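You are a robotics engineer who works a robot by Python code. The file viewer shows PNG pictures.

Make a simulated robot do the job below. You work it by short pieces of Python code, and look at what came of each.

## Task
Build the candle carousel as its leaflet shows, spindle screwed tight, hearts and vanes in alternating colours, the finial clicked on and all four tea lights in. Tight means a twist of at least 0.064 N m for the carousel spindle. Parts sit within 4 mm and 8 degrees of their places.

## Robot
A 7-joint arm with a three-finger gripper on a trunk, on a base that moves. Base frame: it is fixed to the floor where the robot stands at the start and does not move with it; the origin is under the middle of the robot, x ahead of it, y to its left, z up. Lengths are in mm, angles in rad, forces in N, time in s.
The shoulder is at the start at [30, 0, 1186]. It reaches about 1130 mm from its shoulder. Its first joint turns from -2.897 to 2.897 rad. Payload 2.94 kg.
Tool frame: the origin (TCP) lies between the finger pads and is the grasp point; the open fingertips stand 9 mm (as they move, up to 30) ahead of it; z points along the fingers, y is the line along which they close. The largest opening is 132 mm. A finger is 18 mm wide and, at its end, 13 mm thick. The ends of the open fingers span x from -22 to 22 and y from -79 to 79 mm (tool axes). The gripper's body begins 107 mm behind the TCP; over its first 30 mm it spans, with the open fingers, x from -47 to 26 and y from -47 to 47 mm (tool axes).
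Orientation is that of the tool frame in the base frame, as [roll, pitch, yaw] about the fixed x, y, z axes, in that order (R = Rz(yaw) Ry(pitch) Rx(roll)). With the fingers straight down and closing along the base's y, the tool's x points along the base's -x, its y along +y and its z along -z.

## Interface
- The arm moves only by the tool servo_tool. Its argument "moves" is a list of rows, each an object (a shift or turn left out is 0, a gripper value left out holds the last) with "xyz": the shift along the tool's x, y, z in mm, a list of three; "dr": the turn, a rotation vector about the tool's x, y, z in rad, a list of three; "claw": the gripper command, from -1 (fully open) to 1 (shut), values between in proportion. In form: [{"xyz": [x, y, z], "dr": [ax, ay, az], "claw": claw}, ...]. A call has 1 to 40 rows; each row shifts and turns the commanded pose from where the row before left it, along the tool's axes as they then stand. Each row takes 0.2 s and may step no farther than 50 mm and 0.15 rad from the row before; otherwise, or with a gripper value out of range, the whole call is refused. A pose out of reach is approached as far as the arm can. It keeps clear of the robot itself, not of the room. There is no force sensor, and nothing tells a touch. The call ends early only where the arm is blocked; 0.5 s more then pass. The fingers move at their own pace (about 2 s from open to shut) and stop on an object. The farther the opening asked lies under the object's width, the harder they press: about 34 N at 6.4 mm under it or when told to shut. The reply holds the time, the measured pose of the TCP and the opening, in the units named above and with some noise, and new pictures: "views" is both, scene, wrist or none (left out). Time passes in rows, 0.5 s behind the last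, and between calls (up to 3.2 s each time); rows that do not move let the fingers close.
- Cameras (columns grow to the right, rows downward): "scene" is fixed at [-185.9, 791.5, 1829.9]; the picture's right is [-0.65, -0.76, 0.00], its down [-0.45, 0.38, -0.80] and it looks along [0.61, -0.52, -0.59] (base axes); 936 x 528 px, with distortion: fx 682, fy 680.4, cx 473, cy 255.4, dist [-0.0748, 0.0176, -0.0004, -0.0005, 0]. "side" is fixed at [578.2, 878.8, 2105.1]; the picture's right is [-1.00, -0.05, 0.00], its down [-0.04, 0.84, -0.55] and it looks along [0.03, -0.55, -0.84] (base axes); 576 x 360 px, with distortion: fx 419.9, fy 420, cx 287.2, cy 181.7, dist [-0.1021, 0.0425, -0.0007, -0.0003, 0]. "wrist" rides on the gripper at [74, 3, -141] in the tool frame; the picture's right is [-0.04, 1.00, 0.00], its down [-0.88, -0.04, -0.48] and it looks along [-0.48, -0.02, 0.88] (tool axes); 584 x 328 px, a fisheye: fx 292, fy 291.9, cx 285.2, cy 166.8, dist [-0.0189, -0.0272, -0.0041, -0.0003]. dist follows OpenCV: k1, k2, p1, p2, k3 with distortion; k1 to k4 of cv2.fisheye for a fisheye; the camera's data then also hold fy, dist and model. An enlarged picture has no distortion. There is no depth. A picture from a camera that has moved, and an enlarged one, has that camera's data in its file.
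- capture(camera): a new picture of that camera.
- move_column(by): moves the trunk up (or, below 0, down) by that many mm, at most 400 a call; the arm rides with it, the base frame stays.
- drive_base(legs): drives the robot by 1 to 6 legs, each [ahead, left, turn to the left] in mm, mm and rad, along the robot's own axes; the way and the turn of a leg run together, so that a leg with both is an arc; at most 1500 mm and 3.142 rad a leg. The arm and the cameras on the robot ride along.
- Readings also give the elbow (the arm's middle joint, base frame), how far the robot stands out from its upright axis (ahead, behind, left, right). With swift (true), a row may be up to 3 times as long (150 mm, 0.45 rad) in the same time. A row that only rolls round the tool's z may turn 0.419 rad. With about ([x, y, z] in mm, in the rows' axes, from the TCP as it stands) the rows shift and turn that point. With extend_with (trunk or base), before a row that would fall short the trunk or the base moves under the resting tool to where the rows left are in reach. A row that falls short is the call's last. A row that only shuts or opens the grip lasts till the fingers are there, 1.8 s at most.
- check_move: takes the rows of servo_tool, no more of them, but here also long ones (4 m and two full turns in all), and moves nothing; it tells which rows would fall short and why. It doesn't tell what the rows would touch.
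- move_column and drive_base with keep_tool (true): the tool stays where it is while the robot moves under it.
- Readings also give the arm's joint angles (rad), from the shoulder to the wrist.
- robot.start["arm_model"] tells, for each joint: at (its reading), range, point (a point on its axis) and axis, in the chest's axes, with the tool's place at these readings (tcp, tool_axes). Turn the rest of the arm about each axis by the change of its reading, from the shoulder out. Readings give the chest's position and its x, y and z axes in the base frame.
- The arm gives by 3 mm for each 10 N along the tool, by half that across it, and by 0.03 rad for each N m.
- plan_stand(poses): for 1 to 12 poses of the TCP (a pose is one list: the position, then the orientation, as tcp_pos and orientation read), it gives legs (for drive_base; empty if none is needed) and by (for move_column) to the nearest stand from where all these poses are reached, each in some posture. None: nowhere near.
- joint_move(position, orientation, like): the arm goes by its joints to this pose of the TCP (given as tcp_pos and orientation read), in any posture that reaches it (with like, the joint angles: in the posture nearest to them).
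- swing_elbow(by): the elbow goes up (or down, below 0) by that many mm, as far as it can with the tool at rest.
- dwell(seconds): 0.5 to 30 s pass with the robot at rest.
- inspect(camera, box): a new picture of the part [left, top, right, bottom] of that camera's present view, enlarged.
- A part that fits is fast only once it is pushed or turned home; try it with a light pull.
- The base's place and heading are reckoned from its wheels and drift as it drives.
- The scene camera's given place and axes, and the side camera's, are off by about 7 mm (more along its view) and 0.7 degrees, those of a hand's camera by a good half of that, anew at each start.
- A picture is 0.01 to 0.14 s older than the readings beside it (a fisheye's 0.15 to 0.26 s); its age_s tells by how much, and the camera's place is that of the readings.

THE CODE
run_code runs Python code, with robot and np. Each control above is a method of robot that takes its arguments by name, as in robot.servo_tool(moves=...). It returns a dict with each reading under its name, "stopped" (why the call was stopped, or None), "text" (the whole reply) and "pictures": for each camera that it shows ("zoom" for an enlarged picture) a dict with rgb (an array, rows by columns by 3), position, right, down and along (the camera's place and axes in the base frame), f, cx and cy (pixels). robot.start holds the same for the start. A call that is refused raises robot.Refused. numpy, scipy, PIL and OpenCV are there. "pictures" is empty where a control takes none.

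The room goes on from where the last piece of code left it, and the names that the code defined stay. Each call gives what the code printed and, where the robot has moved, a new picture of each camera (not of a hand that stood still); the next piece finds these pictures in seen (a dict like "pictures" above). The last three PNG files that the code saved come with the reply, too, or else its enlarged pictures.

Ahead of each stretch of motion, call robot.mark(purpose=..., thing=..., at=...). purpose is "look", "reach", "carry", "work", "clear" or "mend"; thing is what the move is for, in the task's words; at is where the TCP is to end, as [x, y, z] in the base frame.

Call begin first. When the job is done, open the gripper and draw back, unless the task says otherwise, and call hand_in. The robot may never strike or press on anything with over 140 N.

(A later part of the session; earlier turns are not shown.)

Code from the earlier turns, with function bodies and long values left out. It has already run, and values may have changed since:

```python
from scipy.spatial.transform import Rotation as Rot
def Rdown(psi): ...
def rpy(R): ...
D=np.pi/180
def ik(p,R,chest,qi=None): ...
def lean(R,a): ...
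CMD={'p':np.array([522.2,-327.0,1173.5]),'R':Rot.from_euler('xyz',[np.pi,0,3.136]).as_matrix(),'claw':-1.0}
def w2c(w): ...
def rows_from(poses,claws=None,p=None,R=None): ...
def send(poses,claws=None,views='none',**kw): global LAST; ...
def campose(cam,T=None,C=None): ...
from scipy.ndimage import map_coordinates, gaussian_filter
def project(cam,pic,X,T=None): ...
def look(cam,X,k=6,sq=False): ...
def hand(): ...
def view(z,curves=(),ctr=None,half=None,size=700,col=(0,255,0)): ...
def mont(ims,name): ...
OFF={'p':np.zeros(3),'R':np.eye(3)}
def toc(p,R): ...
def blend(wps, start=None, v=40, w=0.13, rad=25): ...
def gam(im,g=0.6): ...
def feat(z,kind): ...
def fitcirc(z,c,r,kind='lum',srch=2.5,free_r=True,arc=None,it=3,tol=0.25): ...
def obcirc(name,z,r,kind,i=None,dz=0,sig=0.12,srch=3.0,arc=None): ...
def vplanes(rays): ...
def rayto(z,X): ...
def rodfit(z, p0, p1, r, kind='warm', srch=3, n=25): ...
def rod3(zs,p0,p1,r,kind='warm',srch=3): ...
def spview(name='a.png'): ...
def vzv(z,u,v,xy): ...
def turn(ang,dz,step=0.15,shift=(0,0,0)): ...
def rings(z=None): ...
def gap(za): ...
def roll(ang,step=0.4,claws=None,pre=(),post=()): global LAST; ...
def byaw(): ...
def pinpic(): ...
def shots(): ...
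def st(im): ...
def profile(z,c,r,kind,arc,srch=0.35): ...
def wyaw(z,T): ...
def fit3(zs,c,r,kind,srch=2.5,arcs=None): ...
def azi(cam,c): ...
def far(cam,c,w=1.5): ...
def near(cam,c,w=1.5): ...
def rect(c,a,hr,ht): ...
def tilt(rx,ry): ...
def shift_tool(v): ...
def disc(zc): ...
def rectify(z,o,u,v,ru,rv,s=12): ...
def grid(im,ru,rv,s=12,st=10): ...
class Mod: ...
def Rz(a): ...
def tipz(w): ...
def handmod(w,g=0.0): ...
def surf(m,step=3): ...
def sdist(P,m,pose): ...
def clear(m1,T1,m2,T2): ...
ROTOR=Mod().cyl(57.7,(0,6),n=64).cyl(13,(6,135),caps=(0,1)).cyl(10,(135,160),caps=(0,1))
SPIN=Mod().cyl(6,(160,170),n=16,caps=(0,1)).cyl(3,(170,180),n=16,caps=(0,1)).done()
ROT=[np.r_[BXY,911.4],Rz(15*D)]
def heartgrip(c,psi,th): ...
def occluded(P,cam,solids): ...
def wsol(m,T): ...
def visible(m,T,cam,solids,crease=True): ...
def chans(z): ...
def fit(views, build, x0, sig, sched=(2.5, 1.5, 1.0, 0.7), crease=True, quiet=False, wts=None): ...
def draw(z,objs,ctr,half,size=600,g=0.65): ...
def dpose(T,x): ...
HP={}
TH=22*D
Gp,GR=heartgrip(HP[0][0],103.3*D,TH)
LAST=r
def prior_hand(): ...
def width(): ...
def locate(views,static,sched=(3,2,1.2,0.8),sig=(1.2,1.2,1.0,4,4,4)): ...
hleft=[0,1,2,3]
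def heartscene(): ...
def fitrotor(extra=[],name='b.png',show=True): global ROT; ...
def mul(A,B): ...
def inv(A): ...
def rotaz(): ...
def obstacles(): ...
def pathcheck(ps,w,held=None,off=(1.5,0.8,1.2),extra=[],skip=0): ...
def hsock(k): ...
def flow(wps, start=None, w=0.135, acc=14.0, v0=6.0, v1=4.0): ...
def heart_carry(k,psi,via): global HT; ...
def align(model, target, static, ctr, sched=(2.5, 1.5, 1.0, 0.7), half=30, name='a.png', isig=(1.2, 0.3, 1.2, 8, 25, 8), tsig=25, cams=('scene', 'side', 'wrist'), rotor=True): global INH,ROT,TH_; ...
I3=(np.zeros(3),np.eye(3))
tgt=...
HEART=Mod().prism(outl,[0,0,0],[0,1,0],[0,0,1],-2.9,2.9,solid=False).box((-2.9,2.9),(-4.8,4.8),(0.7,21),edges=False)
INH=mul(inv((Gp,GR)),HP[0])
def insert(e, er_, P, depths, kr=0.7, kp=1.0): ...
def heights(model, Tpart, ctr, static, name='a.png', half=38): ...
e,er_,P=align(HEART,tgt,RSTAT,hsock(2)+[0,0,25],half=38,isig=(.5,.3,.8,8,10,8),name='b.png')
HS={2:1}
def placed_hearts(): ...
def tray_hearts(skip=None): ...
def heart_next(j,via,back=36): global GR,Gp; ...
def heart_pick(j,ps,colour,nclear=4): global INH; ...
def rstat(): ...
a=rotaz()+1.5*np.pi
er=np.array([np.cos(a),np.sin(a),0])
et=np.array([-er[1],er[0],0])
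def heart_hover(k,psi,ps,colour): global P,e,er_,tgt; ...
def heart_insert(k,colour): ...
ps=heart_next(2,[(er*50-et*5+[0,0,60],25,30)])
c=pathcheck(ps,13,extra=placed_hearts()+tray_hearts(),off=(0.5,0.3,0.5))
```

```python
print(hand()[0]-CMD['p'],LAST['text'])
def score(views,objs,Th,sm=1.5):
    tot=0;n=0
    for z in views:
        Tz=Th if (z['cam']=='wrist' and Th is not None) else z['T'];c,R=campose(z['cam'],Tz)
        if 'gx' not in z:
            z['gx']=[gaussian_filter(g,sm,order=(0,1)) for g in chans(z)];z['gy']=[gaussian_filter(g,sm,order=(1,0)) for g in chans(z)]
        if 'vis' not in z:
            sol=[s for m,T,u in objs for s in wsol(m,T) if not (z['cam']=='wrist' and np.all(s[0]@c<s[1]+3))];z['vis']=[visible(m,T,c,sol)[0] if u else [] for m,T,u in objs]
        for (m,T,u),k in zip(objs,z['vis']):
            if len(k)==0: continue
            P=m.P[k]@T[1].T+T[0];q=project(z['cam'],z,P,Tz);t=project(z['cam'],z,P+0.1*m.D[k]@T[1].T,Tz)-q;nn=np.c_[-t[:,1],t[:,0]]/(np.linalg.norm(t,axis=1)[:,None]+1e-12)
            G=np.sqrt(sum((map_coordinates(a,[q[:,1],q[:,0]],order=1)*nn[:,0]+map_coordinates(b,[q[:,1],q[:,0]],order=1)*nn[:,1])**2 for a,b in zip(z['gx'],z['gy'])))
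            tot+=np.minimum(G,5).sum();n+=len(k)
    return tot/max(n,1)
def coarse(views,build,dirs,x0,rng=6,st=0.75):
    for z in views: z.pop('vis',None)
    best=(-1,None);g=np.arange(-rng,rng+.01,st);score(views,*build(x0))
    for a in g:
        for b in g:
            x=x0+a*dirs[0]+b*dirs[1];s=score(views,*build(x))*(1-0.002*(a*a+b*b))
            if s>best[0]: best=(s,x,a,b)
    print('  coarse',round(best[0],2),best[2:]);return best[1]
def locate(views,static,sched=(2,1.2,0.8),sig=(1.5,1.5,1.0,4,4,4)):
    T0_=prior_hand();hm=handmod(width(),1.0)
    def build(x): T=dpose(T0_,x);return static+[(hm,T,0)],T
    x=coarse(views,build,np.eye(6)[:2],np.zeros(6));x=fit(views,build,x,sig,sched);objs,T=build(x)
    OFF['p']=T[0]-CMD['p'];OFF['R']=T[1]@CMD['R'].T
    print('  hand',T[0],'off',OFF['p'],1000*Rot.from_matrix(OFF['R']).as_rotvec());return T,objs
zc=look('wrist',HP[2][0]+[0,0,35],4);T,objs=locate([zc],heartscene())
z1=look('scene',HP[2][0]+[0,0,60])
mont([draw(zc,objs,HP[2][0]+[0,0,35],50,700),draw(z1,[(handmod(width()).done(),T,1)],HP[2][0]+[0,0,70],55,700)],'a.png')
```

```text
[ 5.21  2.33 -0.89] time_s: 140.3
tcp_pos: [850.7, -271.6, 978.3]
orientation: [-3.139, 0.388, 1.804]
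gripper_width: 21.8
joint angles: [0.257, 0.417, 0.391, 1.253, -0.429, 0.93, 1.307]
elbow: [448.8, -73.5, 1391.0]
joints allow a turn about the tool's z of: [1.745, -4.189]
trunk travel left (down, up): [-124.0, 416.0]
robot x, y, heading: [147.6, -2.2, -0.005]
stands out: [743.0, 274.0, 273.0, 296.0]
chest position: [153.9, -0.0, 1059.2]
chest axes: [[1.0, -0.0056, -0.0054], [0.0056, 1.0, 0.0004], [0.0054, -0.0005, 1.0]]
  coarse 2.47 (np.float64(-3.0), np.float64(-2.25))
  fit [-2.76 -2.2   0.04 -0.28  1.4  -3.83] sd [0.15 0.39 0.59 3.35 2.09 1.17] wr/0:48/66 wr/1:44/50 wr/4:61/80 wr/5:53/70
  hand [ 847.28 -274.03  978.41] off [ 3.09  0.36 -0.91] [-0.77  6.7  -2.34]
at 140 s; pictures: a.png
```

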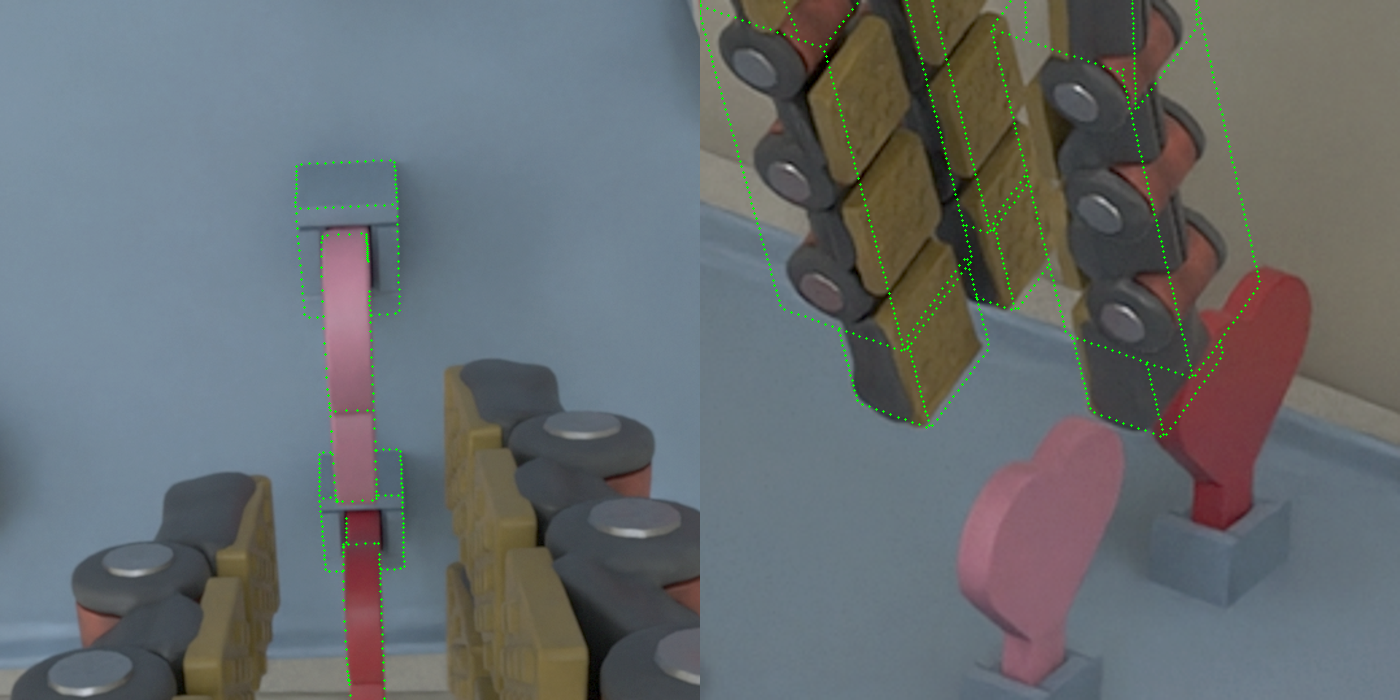

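```python
def heart_grab(j):
    global INH
    p1,R1=toc(Gp,GR);p0=CMD['p'].copy();print('  side step',(p1-p0)[:2])
    assert np.linalg.norm((p1-p0)[:2])<4
    ps=[(np.r_[p1[:2],p0[2]+(p1[2]-p0[2])*t],R1) for t in (0.2,0.5,0.8,1.0)]
    send(ps+[ps[-1]],[None,w2c(16),None,None,1.0])
    INH=mul(inv((Gp,GR)),HP[j]);hleft.remove(j)
    z1=look('scene',HP[j][0]+[0,0,30]);gam(view(z1,[],HP[j][0]+[0,0,25],35,600)).save('a.png')
def heart_pick(j,ps,colour):
    robot.mark(purpose='reach',thing=colour+' heart',at=list(Gp))
    send(ps,[None]*9+[w2c(22)]*(len(ps)-9))
    zc=look('wrist',HP[j][0]+[0,0,35],4);T,objs=locate([zc],heartscene());heart_grab(j)
heart_grab(2)
fitrotor([(m,T,0) for _,m,T in placed_hearts()])
a=rotaz()+0.5*np.pi;er=np.array([np.cos(a),np.sin(a),0]);et=np.array([-er[1],er[0],0])
OB=np.array([1.2,0.4,0.6]);ROB=tilt(4,2)
ps=heart_carry(1,rotaz()+np.pi,[(-er*150+et*85+[0,0,75],60,44,lean(Rdown(170*D),-TH)),(er*8+et*75+[0,0,75],45,40),(er*10+et*12+[0,0,56],14,24),([0,0,44],8,14)])
pathcheck(ps,6,(HEART,INH),skip=1,extra=placed_hearts()+tray_hearts());print(robot.check_move(moves=rows_from(ps))['text'])
for p,R in ps[-14::2]: print(p,ik(p,R,np.array([152,0,1059.]),np.array([-0.47,-0.2,0.5,1.97,-0.14,0.48,0.29]))[0])
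```

```text
side step [-1.09  0.64]
t 142.4 cmd [ 843.1  -273.74  943.42] err [ 4.3   1.84 -1.72] rot err mrad [-3.28 -0.17 -0.79] w 6.2 q [ 0.26  0.43  0.43  1.28 -0.45  0.86  1.35]  
  fit [-0.02  0.06  0.05 -0.39] sd [0.04 0.04 0.07 1.15] sc/0:818/865 si/0:790/876
  rotor [634.06 257.56 911.54] 19.47
  clearance {'tray3': (13.1, 0), 'heart2': (23.2, 21), 'rotor': (5.2, 26), 'spindle': (14.8, 26)} rows 29
every row is in reach
[ 604.5    91.21 1047.02] [-0.33 -0.38  0.47  2.06 -0.32  0.69  0.78]
[ 574.68  153.42 1049.59] [-0.49 -0.41  0.46  2.09 -0.3   0.69  0.74]
[ 552.26  227.56 1049.88] [-0.65 -0.38  0.46  2.07 -0.28  0.67  0.68]
[ 550.89  276.96 1046.2 ] [-0.72 -0.32  0.46  2.02 -0.24  0.64  0.54]
[ 588.27  298.2  1033.42] [-0.7  -0.21  0.47  1.93 -0.23  0.61  0.53]
[ 609.76  296.65 1017.83] [-0.66 -0.17  0.48  1.9  -0.22  0.57  0.49]
[ 611.13  296.15 1000.16] [-0.66 -0.15  0.5   1.91 -0.24  0.53  0.5 ]
at 142 s; pictures: scene, wrist, side, a.png, b.png
```

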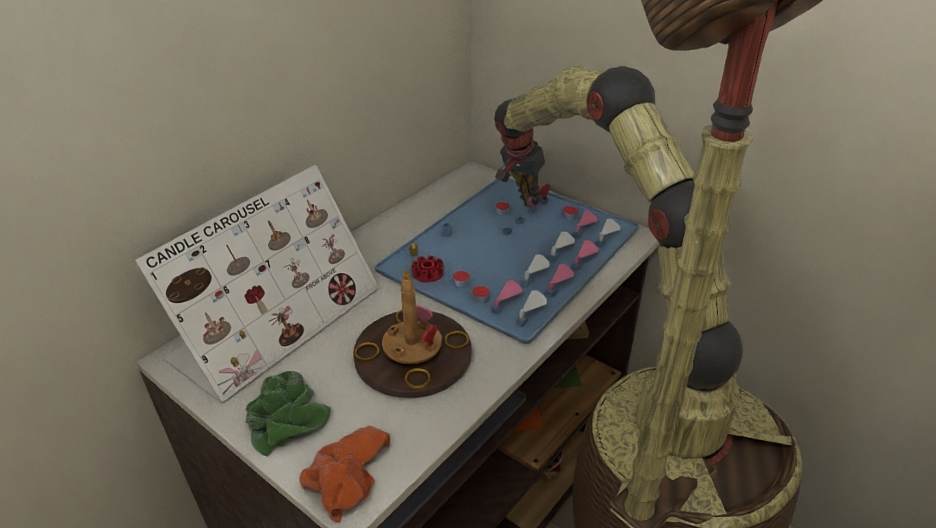

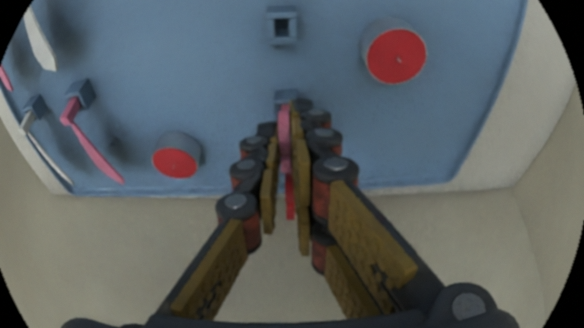

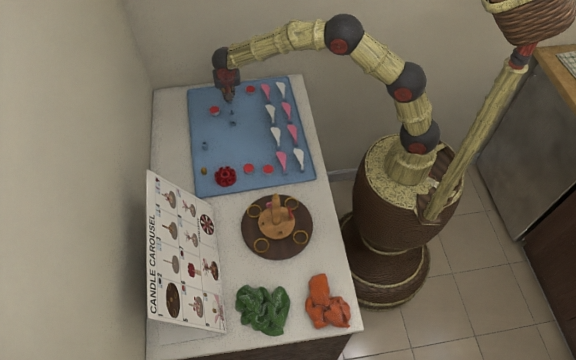

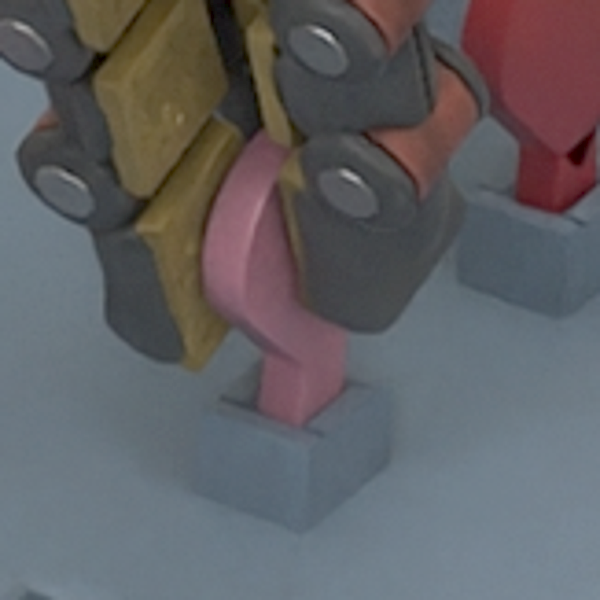

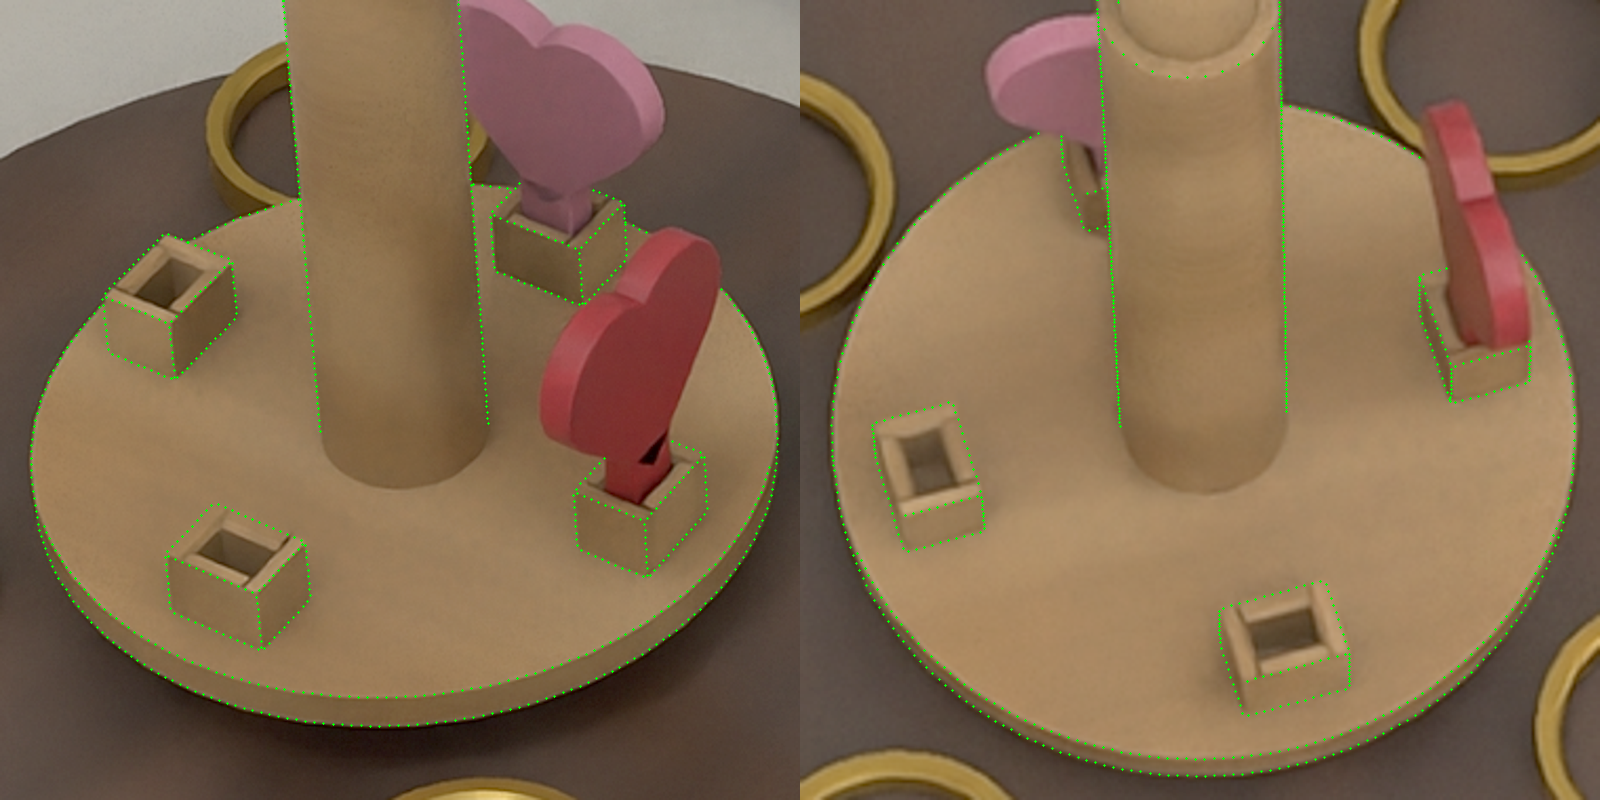

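```python
def align(model,target,static,ctr,sched=(2.5,1.5,1.0,0.7),half=30,name='a.png',isig=(1.2,.3,1.2,8,25,8),tsig=25,cams=('scene','side','wrist'),wk=5):
    global INH,ROT,TH_,VS
    T0_=prior_hand();hm=handmod(width(),0.8);vs=[look(c,ctr,wk if c=='wrist' else 6) for c in cams];I0=INH;R_=list(ROT);VS=vs
    def build(x):
        T=dpose(T0_,x[:6]);I=dpose(I0,x[6:12]);Rr=(R_[0]+np.r_[x[13:15],0],Rz(x[12]/1000)@R_[1])
        return [(model,mul(T,I),1)]+[(m,mul(Rr,Tm),u) for m,Tm,u in static]+[(hm,T,0)],T
    x=coarse([v for v in vs if v['cam']=='wrist'],build,np.eye(15)[:2],np.zeros(15),rng=4.5)
    x=fit(vs,build,x,[1.2,1.2,1,4,4,4]+list(isig)+[tsig,.4,.4],sched);objs,T=build(x)
    INH=dpose(I0,x[6:12]);ROT=[R_[0]+np.r_[x[13:15],0],Rz(x[12]/1000)@R_[1]];TH_=T
    OFF['p']=T[0]-CMD['p'];OFF['R']=T[1]@CMD['R'].T
    Tt=target();P=objs[0][1];e=P[0]-Tt[0];er_=Rot.from_matrix(P[1]@Tt[1].T).as_rotvec()
    print('  off',OFF['p'],1000*Rot.from_matrix(OFF['R']).as_rotvec(),'rotor',round(np.degrees(rotaz()),2),'| part - place',e,'mrad',1000*er_)
    mont([draw(z_,objs,ctr,half,600) for z_ in vs],name);return e,er_,P
heart_hover(1,rotaz()+np.pi,ps,'pink')
```

```text
t 149.3 cmd [611.13 296.15 992.38] err [3.07 0.65 0.72] rot err mrad [ 3.49  1.79 -0.42] w 6.2 q [-0.66 -0.17  0.53  1.89 -0.24  0.52  0.5 ]  
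  coarse 1.51 (np.float64(-1.5), np.float64(-0.75))
  fit [-0.94 -0.47 -0.76 -1.07  1.81  2.47 -1.5  -0.16 -2.89  0.03  4.38  0.99 -0.67 -0.12  0.  ] sd [0.33 0.17 0.43 2.72 3.31 2.72 0.19 0.11 0.49 3.03 8.   5.92 1.37 0.03 0.03] sc/0:18/18 sc/1:545/605 si/0:11/19 si/1:531/577 wr/0:65/79 wr/1:148/164
  off [1.83 0.31 0.08] [2.87 3.2  0.53] rotor 19.43 | part - place [ 1.   -0.21 20.21] mrad [-2.27  5.45  0.27]
at 149 s; pictures: scene, wrist, side, a.png
```

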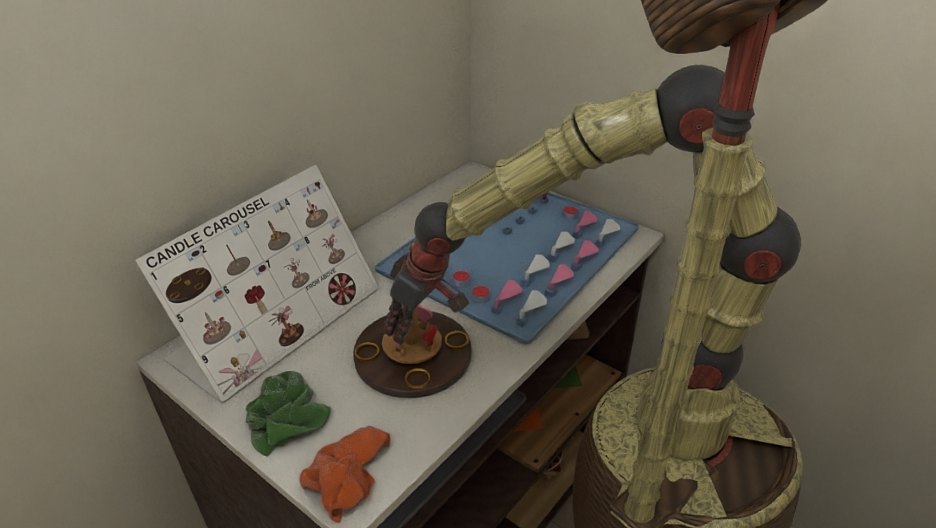

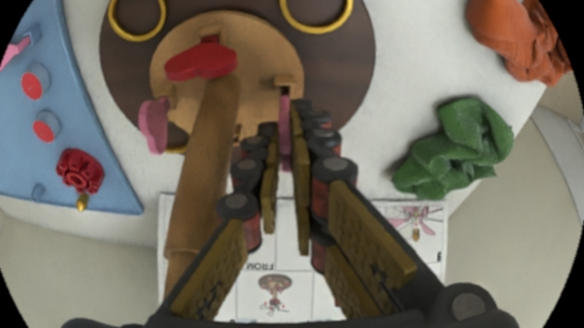

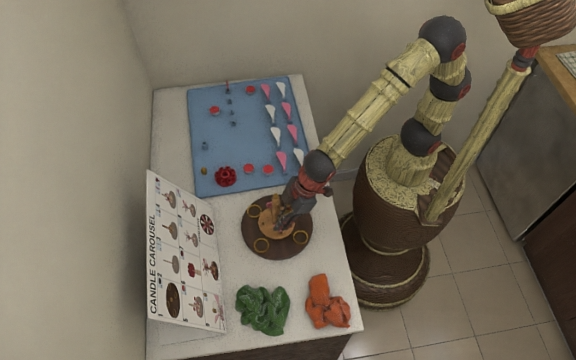

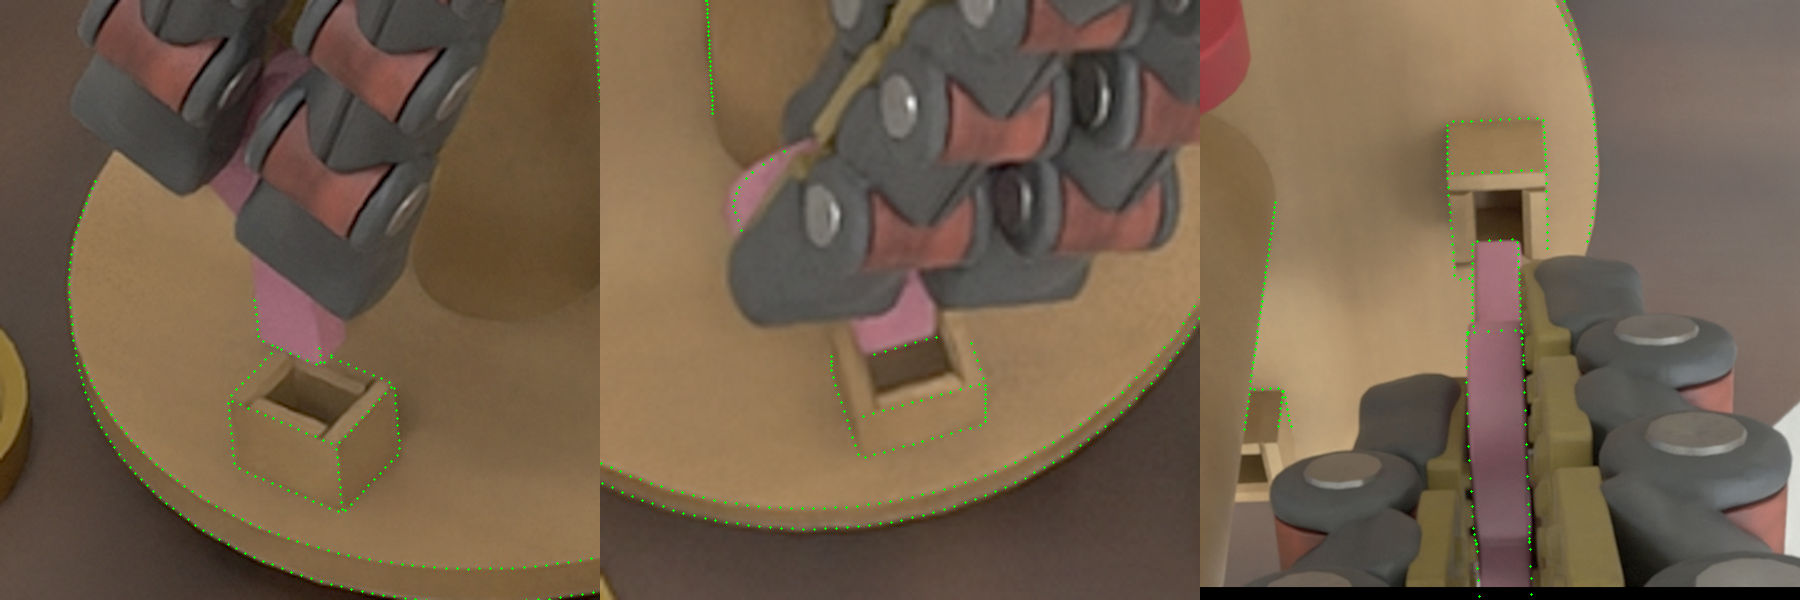

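```python
def heart_insert(k,colour,kp=0.85):
    robot.mark(purpose='work',thing=colour+' heart',at=list(mul(HT,inv(INH))[0]))
    h=e[2];insert(e,er_,P,[2,h-14.5,h-12,h-9,h-5.5,h-2,h+0.5,h+2.5],kp=kp,kr=0.5)
    e2,r2,_=align(HEART,tgt,rstat(),hsock(k)+[0,0,22],half=38,isig=(.5,.3,.8,8,10,8),tsig=40,sched=(3,2,1.2,.7),name='c.png')
    assert abs(e2[2])<1.2,'not home'
    robot.mark(purpose='clear',thing=colour+' heart',at=list(CMD['p']-CMD['R'][:,2]*36))
    p=CMD['p']+[0,0,2.0];send([(p,CMD['R'])]*2,[None,w2c(13)]);HS[k]=1
heart_insert(1,'pink',0.6)
OT=np.array([2.0,0.6,-0.3]);ROT_T=tilt(1,6)
ps=heart_next(3,[(et*70+er*2+[0,0,78],35,32),(-er*150+et*85+[0,0,85],60,44,lean(Rdown(170*D),-TH))],back=40)
c=pathcheck(ps,13,extra=placed_hearts()+tray_hearts(),off=OFF['p']*[1,1,0]+[0,0,0.3])
```

```text
t 151.1 cmd [610.38 296.21 969.65] err [2.42 2.09 3.55] rot err mrad [ 5.93  0.46 -3.44] w 6.2 q [-0.67 -0.16  0.56  1.9  -0.26  0.47  0.53]  
  coarse 1.38 (np.float64(-0.75), np.float64(-2.25))
  fit [-0.47 -2.03 -0.76 -0.06 -0.18  0.14 -0.07 -0.05  0.57  1.91  2.36  0.67 -7.66 -0.37 -0.08] sd [0.34 0.19 0.48 3.52 3.74 3.51 0.32 0.17 0.46 3.94 8.63 4.88 1.8  0.04 0.04] sc/1:400/533 si/0:10/12 si/1:458/520 wr/0:60/72 wr/1:92/97
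  off [ 1.11 -0.3   3.5 ] [ 5.46  0.18 -1.3 ] rotor 18.99 | part - place [ 0.17 -0.55  0.44] mrad [-0.76  1.43  4.6 ]
t 152.2 cmd [610.38 296.21 971.65] err [ 1.32  0.69 -0.15] rot err mrad [-3.76  2.34  4.09] w 12.8 q [-0.67 -0.15  0.56  1.9  -0.27  0.48  0.53]  
  clearance {'rotor': (1.1, 0), 'spindle': (15.3, 0), 'heart2': (17.0, 0), 'heart1': (2.9, 0), 'tray3': (12.8, 26)} rows 27
at 152 s; pictures: scene, wrist, side, c.png
```

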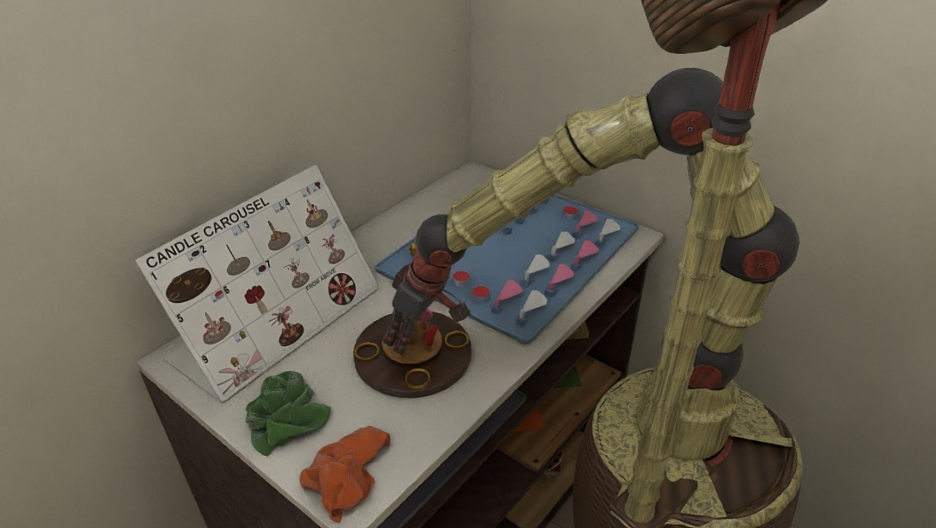

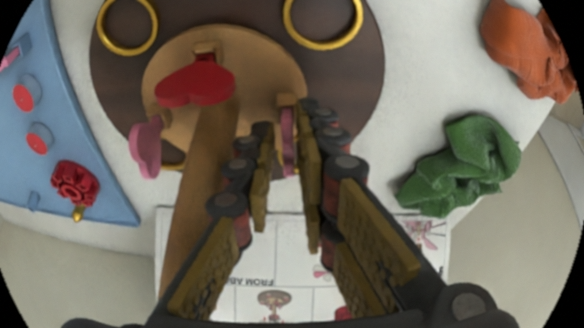

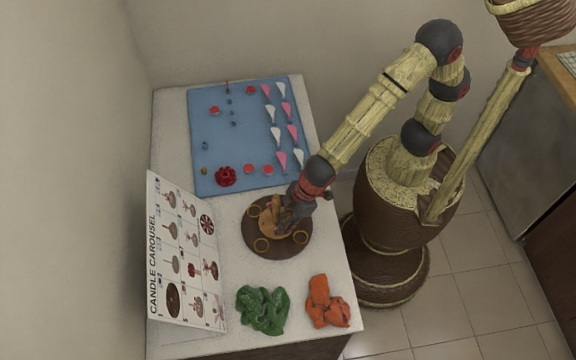

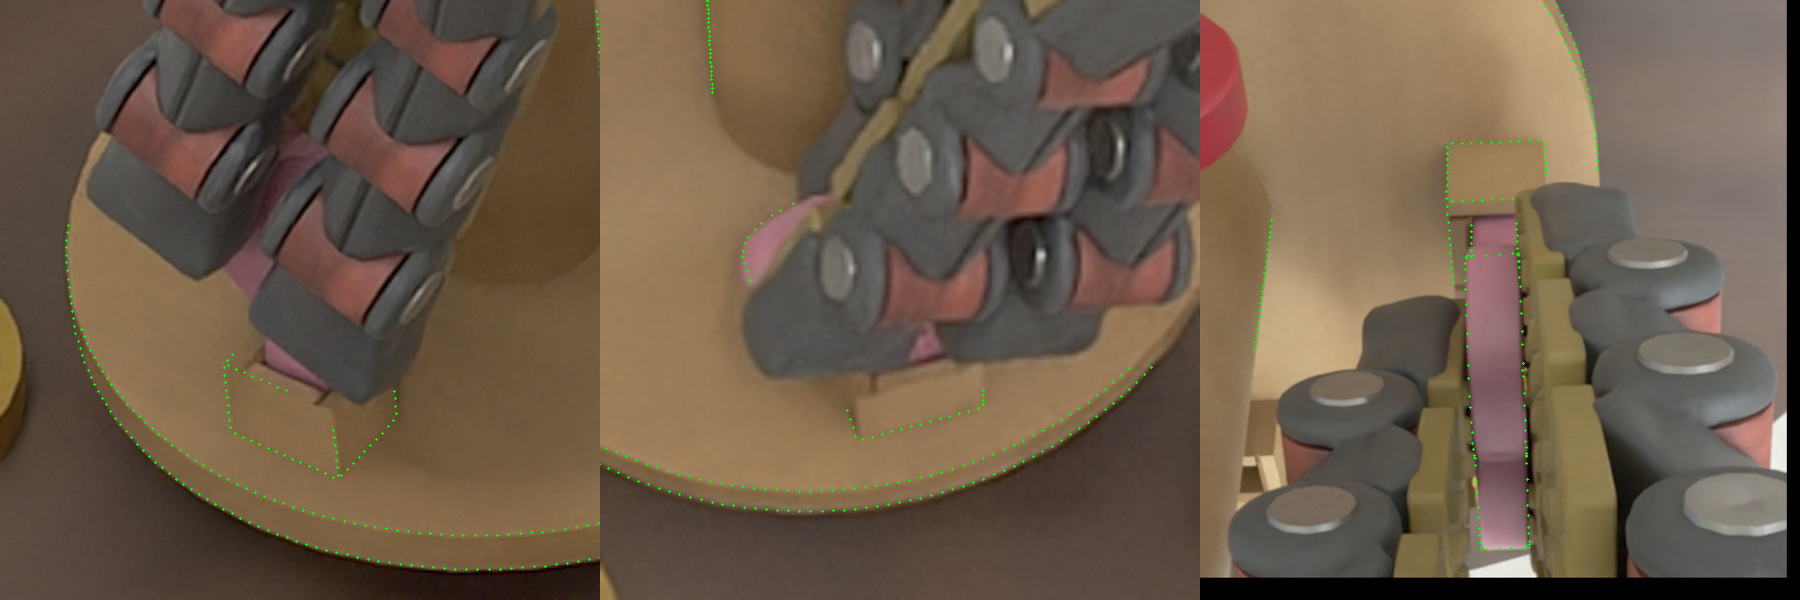

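```python
heart_pick(3,ps,'red')
fitrotor([(m,T,0) for _,m,T in placed_hearts()])
a=rotaz();er=np.array([np.cos(a),np.sin(a),0]);et=np.array([-er[1],er[0],0])
OB=np.array([1.2,0.4,0.6]);ROB=tilt(0,4)
ps=heart_carry(0,rotaz()+np.pi/2,[(er*48-et*110+[0,0,68],50,44),(er*30-et*4+[0,0,62],20,32),([0,0,50],10,16)])
pathcheck(ps,6,(HEART,INH),skip=1,extra=placed_hearts()+tray_hearts());print(robot.check_move(moves=rows_from(ps))['text'])
```

```text
t 158.8 cmd [ 857.28 -330.05  980.98] err [ 4.92  2.25 -0.18] rot err mrad [0.84 6.53 2.85] w 22.0 q [ 0.33  0.48  0.38  1.15 -0.4   0.95  1.2 ]  
  coarse 1.58 (np.float64(-2.25), np.float64(-0.75))
  fit [-2.3  -1.14 -0.34 -0.88  0.33 -1.07] sd [0.18 0.52 0.6  3.58 2.19 3.2 ] wr/0:63/70 wr/4:61/81
  hand [ 859.44 -329.15  980.05] off [ 2.15  0.9  -0.93] [0.09 7.12 1.25]
  side step [-0.15 -0.3 ]
t 160.8 cmd [ 857.13 -330.35  943.61] err [ 2.57  3.55 -1.01] rot err mrad [-0.58  5.45  3.92] w 5.9 q [ 0.33  0.5   0.41  1.17 -0.42  0.89  1.24]  
  fit [ 0.21 -0.15 -0.02  1.98] sd [0.04 0.04 0.07 1.22] sc/0:780/822 si/0:777/856
  rotor [633.78 257.34 911.52] 19.11
  clearance {'heart3': (23.8, 25), 'rotor': (5.3, 23), 'spindle': (14.2, 22), 'heart1': (24.0, 25)} rows 26
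every row is in reach
at 161 s; pictures: scene, wrist, side, a.png, b.png
```

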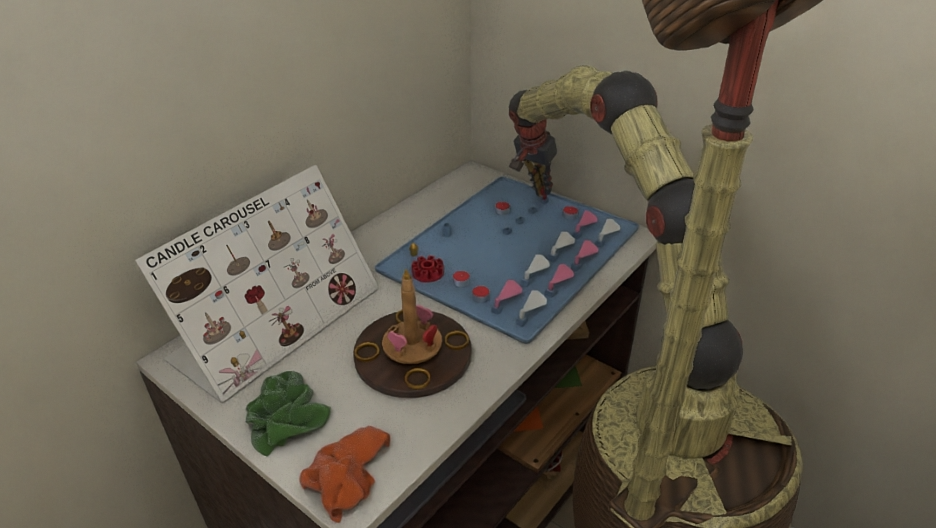

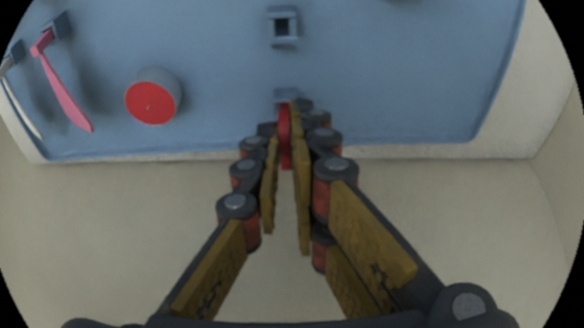

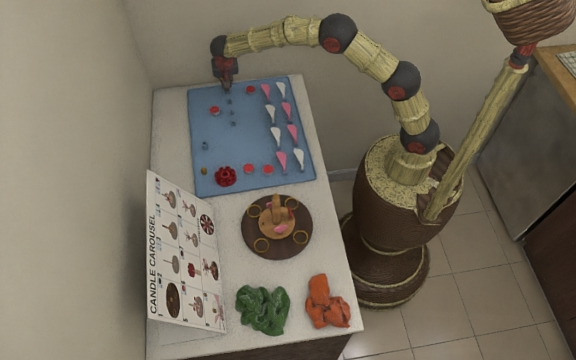

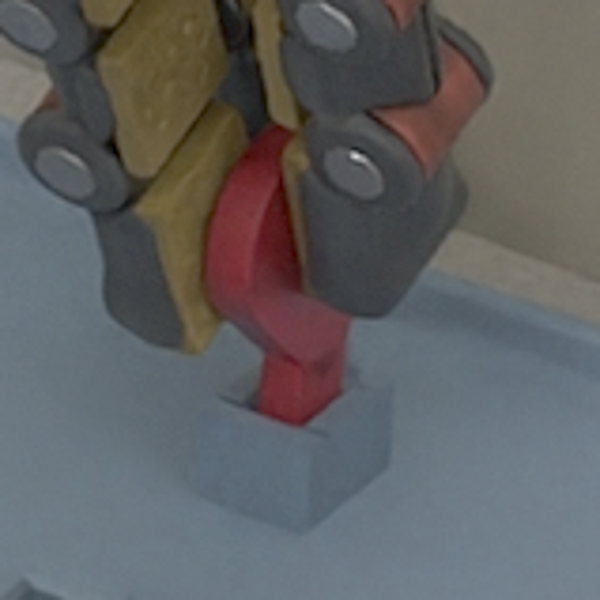

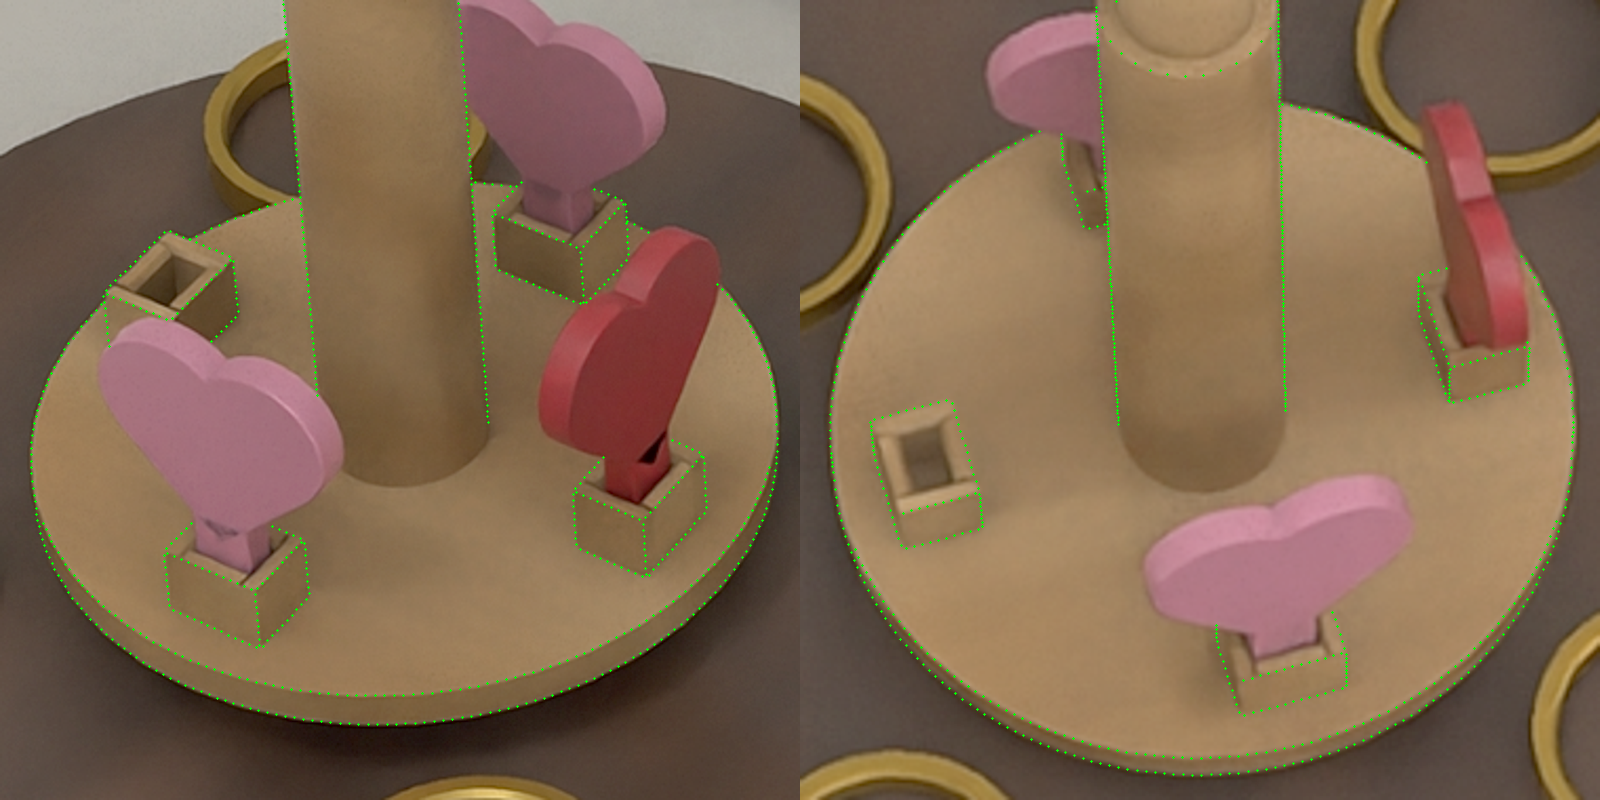

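```python
rings()
heart_hover(0,rotaz()+np.pi/2,ps,'red')
```

```text
base centre [633.75 257.89] yaw 60.04 150.11
t 167.1 cmd [671.7  278.42 992.36] err [ 2.4   0.08 -2.46] rot err mrad [2.34 3.25 3.36] w 5.9 q [-0.68  0.19  0.5   1.44 -0.39  1.17  2.1 ]  
  coarse 1.32 (np.float64(0.0), np.float64(0.0))
  fit [-0.08 -0.45 -1.03 -1.66 -1.94 -2.31 -0.63 -0.08  3.27 -1.43 -3.07  0.02 -7.48 -0.02  0.06] sd [0.18 0.33 0.37 3.16 2.78 3.06 0.27 0.1  0.48 2.81 7.07 4.86 1.45 0.04 0.03] sc/0:67/83 sc/1:807/900 si/0:3/4 si/1:334/381 wr/0:72/86 wr/1:119/150
  off [ 2.11  0.05 -3.42] [0.5  2.28 1.16] rotor 18.68 | part - place [ 1.45 -1.8  10.69] mrad [-1.98 -3.99  9.15]
at 167 s; pictures: scene, wrist, side, a.png
```

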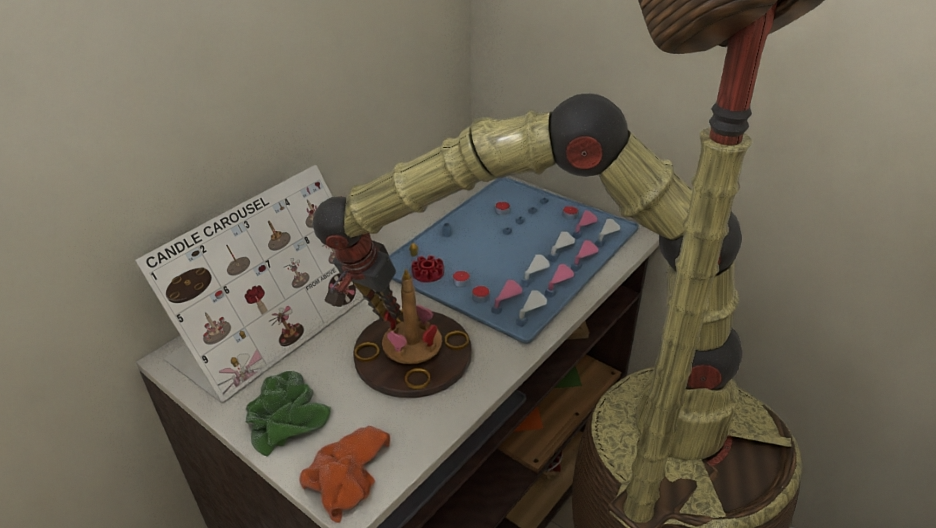

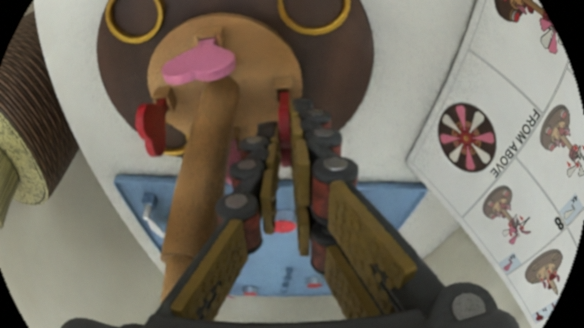

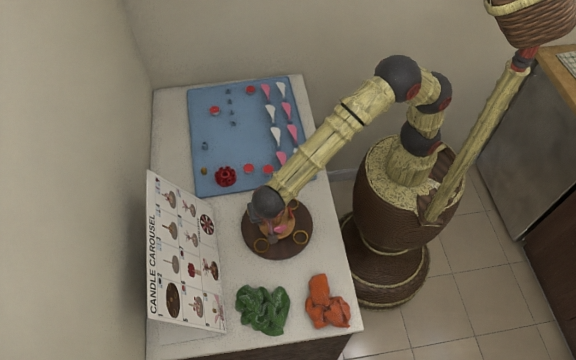

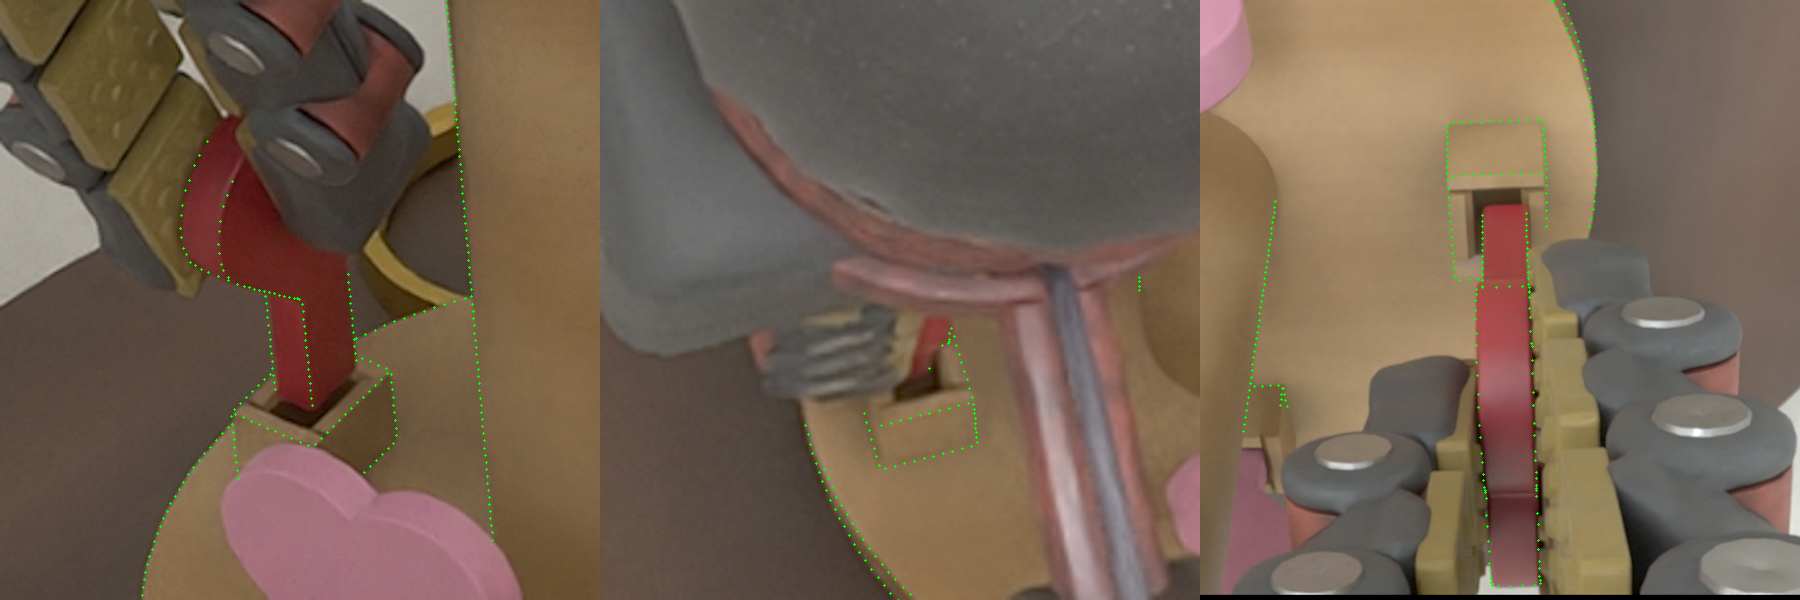

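```python
ROTOR0=ROTOR
ROTOR=Mod().cyl(57.7,(0,6),n=64).cyl(13,(6,135),caps=(0,1)).cyl(10,(135,160),caps=(0,1))
for k in range(4):
    ROTOR.box((44-6.4,44+6.4),(-8.4,8.4),(6,18),R=Rz(k*np.pi/2),solid=False)
    for xs,ys in [((37.6,39.6),(-8.4,8.4)),((48.4,50.4),(-8.4,8.4)),((37.6,50.4),(-8.4,-6.4)),((37.6,50.4),(6.4,8.4))]: ROTOR.box(xs,ys,(6,18),R=Rz(k*np.pi/2),edges=False)
    ROTOR.box((37.6,50.4),(-8.4,8.4),(6,15),R=Rz(k*np.pi/2),edges=False)
ROTOR.done();RSTAT=[(ROTOR,I3,1),(SPIN,I3,0)]
INH=mul(inv((Gp,GR)),HP[3])
e,er_,P=align(HEART,tgt,rstat(),hsock(0)+[0,0,22],half=26,isig=(1.2,.3,1.2,8,10,8),sched=(3,2,1.2,.7))
print(LAST['text'])
```

```text
coarse 1.27 (np.float64(0.0), np.float64(0.0))
  fit [-0.18 -0.31 -0.72 -1.57 -2.61 -1.88 -0.82 -0.06  3.03 -1.46 -9.95 -0.4   1.54  0.01 -0.02] sd [0.18 0.33 0.42 3.29 2.85 3.04 0.24 0.1  0.55 2.62 6.27 5.43 1.39 0.04 0.03] sc/0:68/96 sc/1:807/884 si/0:6/6 si/1:334/379 wr/0:63/84 wr/1:135/159
  off [ 2.01  0.18 -3.11] [0.59 1.6  1.59] rotor 18.76 | part - place [ 1.46 -1.78 11.29] mrad [-8.42 -6.77  8.44]
time_s: 167.1
tcp_pos: [674.1, 278.5, 989.9]
orientation: [3.14, 0.382, 1.907]
gripper_width: 5.9
joint angles: [-0.684, 0.187, 0.501, 1.44, -0.391, 1.171, 2.096]
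elbow: [346.9, 134.0, 1426.2]
joints allow a turn about the tool's z of: [0.873, -5.061]
trunk travel left (down, up): [-124.0, 416.0]
robot x, y, heading: [147.6, -2.2, -0.005]
stands out: [562.0, 275.0, 442.0, 270.0]
chest position: [151.1, 3.8, 1058.6]
chest axes: [[1.0, -0.0055, -0.0038], [0.0055, 1.0, -0.0034], [0.0038, 0.0034, 1.0]]
at 167 s; pictures: a.png
```

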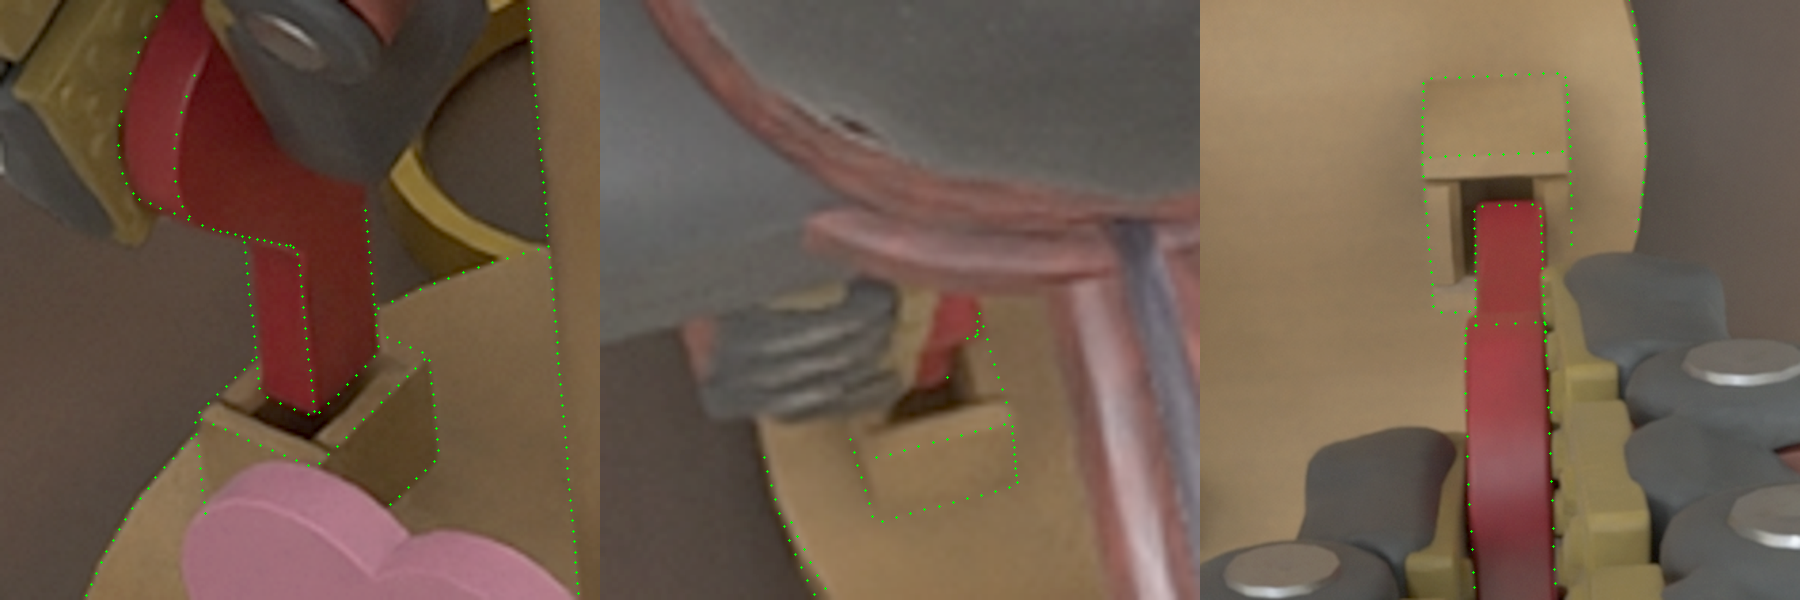

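```python
robot.mark(purpose='work',thing='red heart',at=list(mul(HT,inv(INH))[0]))
dR=Rot.from_rotvec(-0.5*er_).as_matrix();c=P[0]-OFF['p'];p=c+dR@(CMD['p']-c)-0.9*np.r_[e[:2],0];R=dR@CMD['R'];h=e[2]
cax=ROT[0]-OFF['p'];da=15.05*D-rotaz();ps=[]
for d,f in [(0,0),(2,0),(4.5,0),(7,0.4),(9.5,0.85),(h+0.5,1),(h+2.8,1)]:
    Q=Rz(da*f);ps.append((cax+Q@(p-cax)+[0,0,-d],Q@R))
send(ps)
ROT=[ROT[0],Rz(15.5*D)]
e2,r2,_=align(HEART,tgt,rstat(),hsock(0)+[0,0,22],half=38,isig=(.5,.3,.8,8,10,8),tsig=40,sched=(3,2,1.2,.7),name='c.png')
```

```text
t 168.9 cmd [672.01 277.21 978.32] err [1.79 2.99 1.08] rot err mrad [-3.07  0.61  2.04] w 5.9 q [-0.68  0.21  0.5   1.42 -0.38  1.18  2.15]  
  coarse 1.17 (np.float64(-0.75), np.float64(-1.5))
  fit [-0.32 -1.13 -0.65 -1.85  1.85  1.08  0.69 -0.2  -0.16  3.41 -8.81 -1.13 -3.    0.43  0.44] sd [0.19 0.34 0.42 3.55 3.35 3.58 0.27 0.15 0.51 3.5  6.77 5.1  1.45 0.04 0.03] sc/0:56/63 sc/1:788/875 si/0:2/2 si/1:283/330 wr/0:53/73 wr/1:95/115
  off [ 2.7   0.46 -0.18] [-4.66  3.56  2.73] rotor 15.33 | part - place [-0.04 -0.26  0.06] mrad [-19.23   0.01   0.33]
at 169 s; pictures: scene, wrist, side, c.png
```

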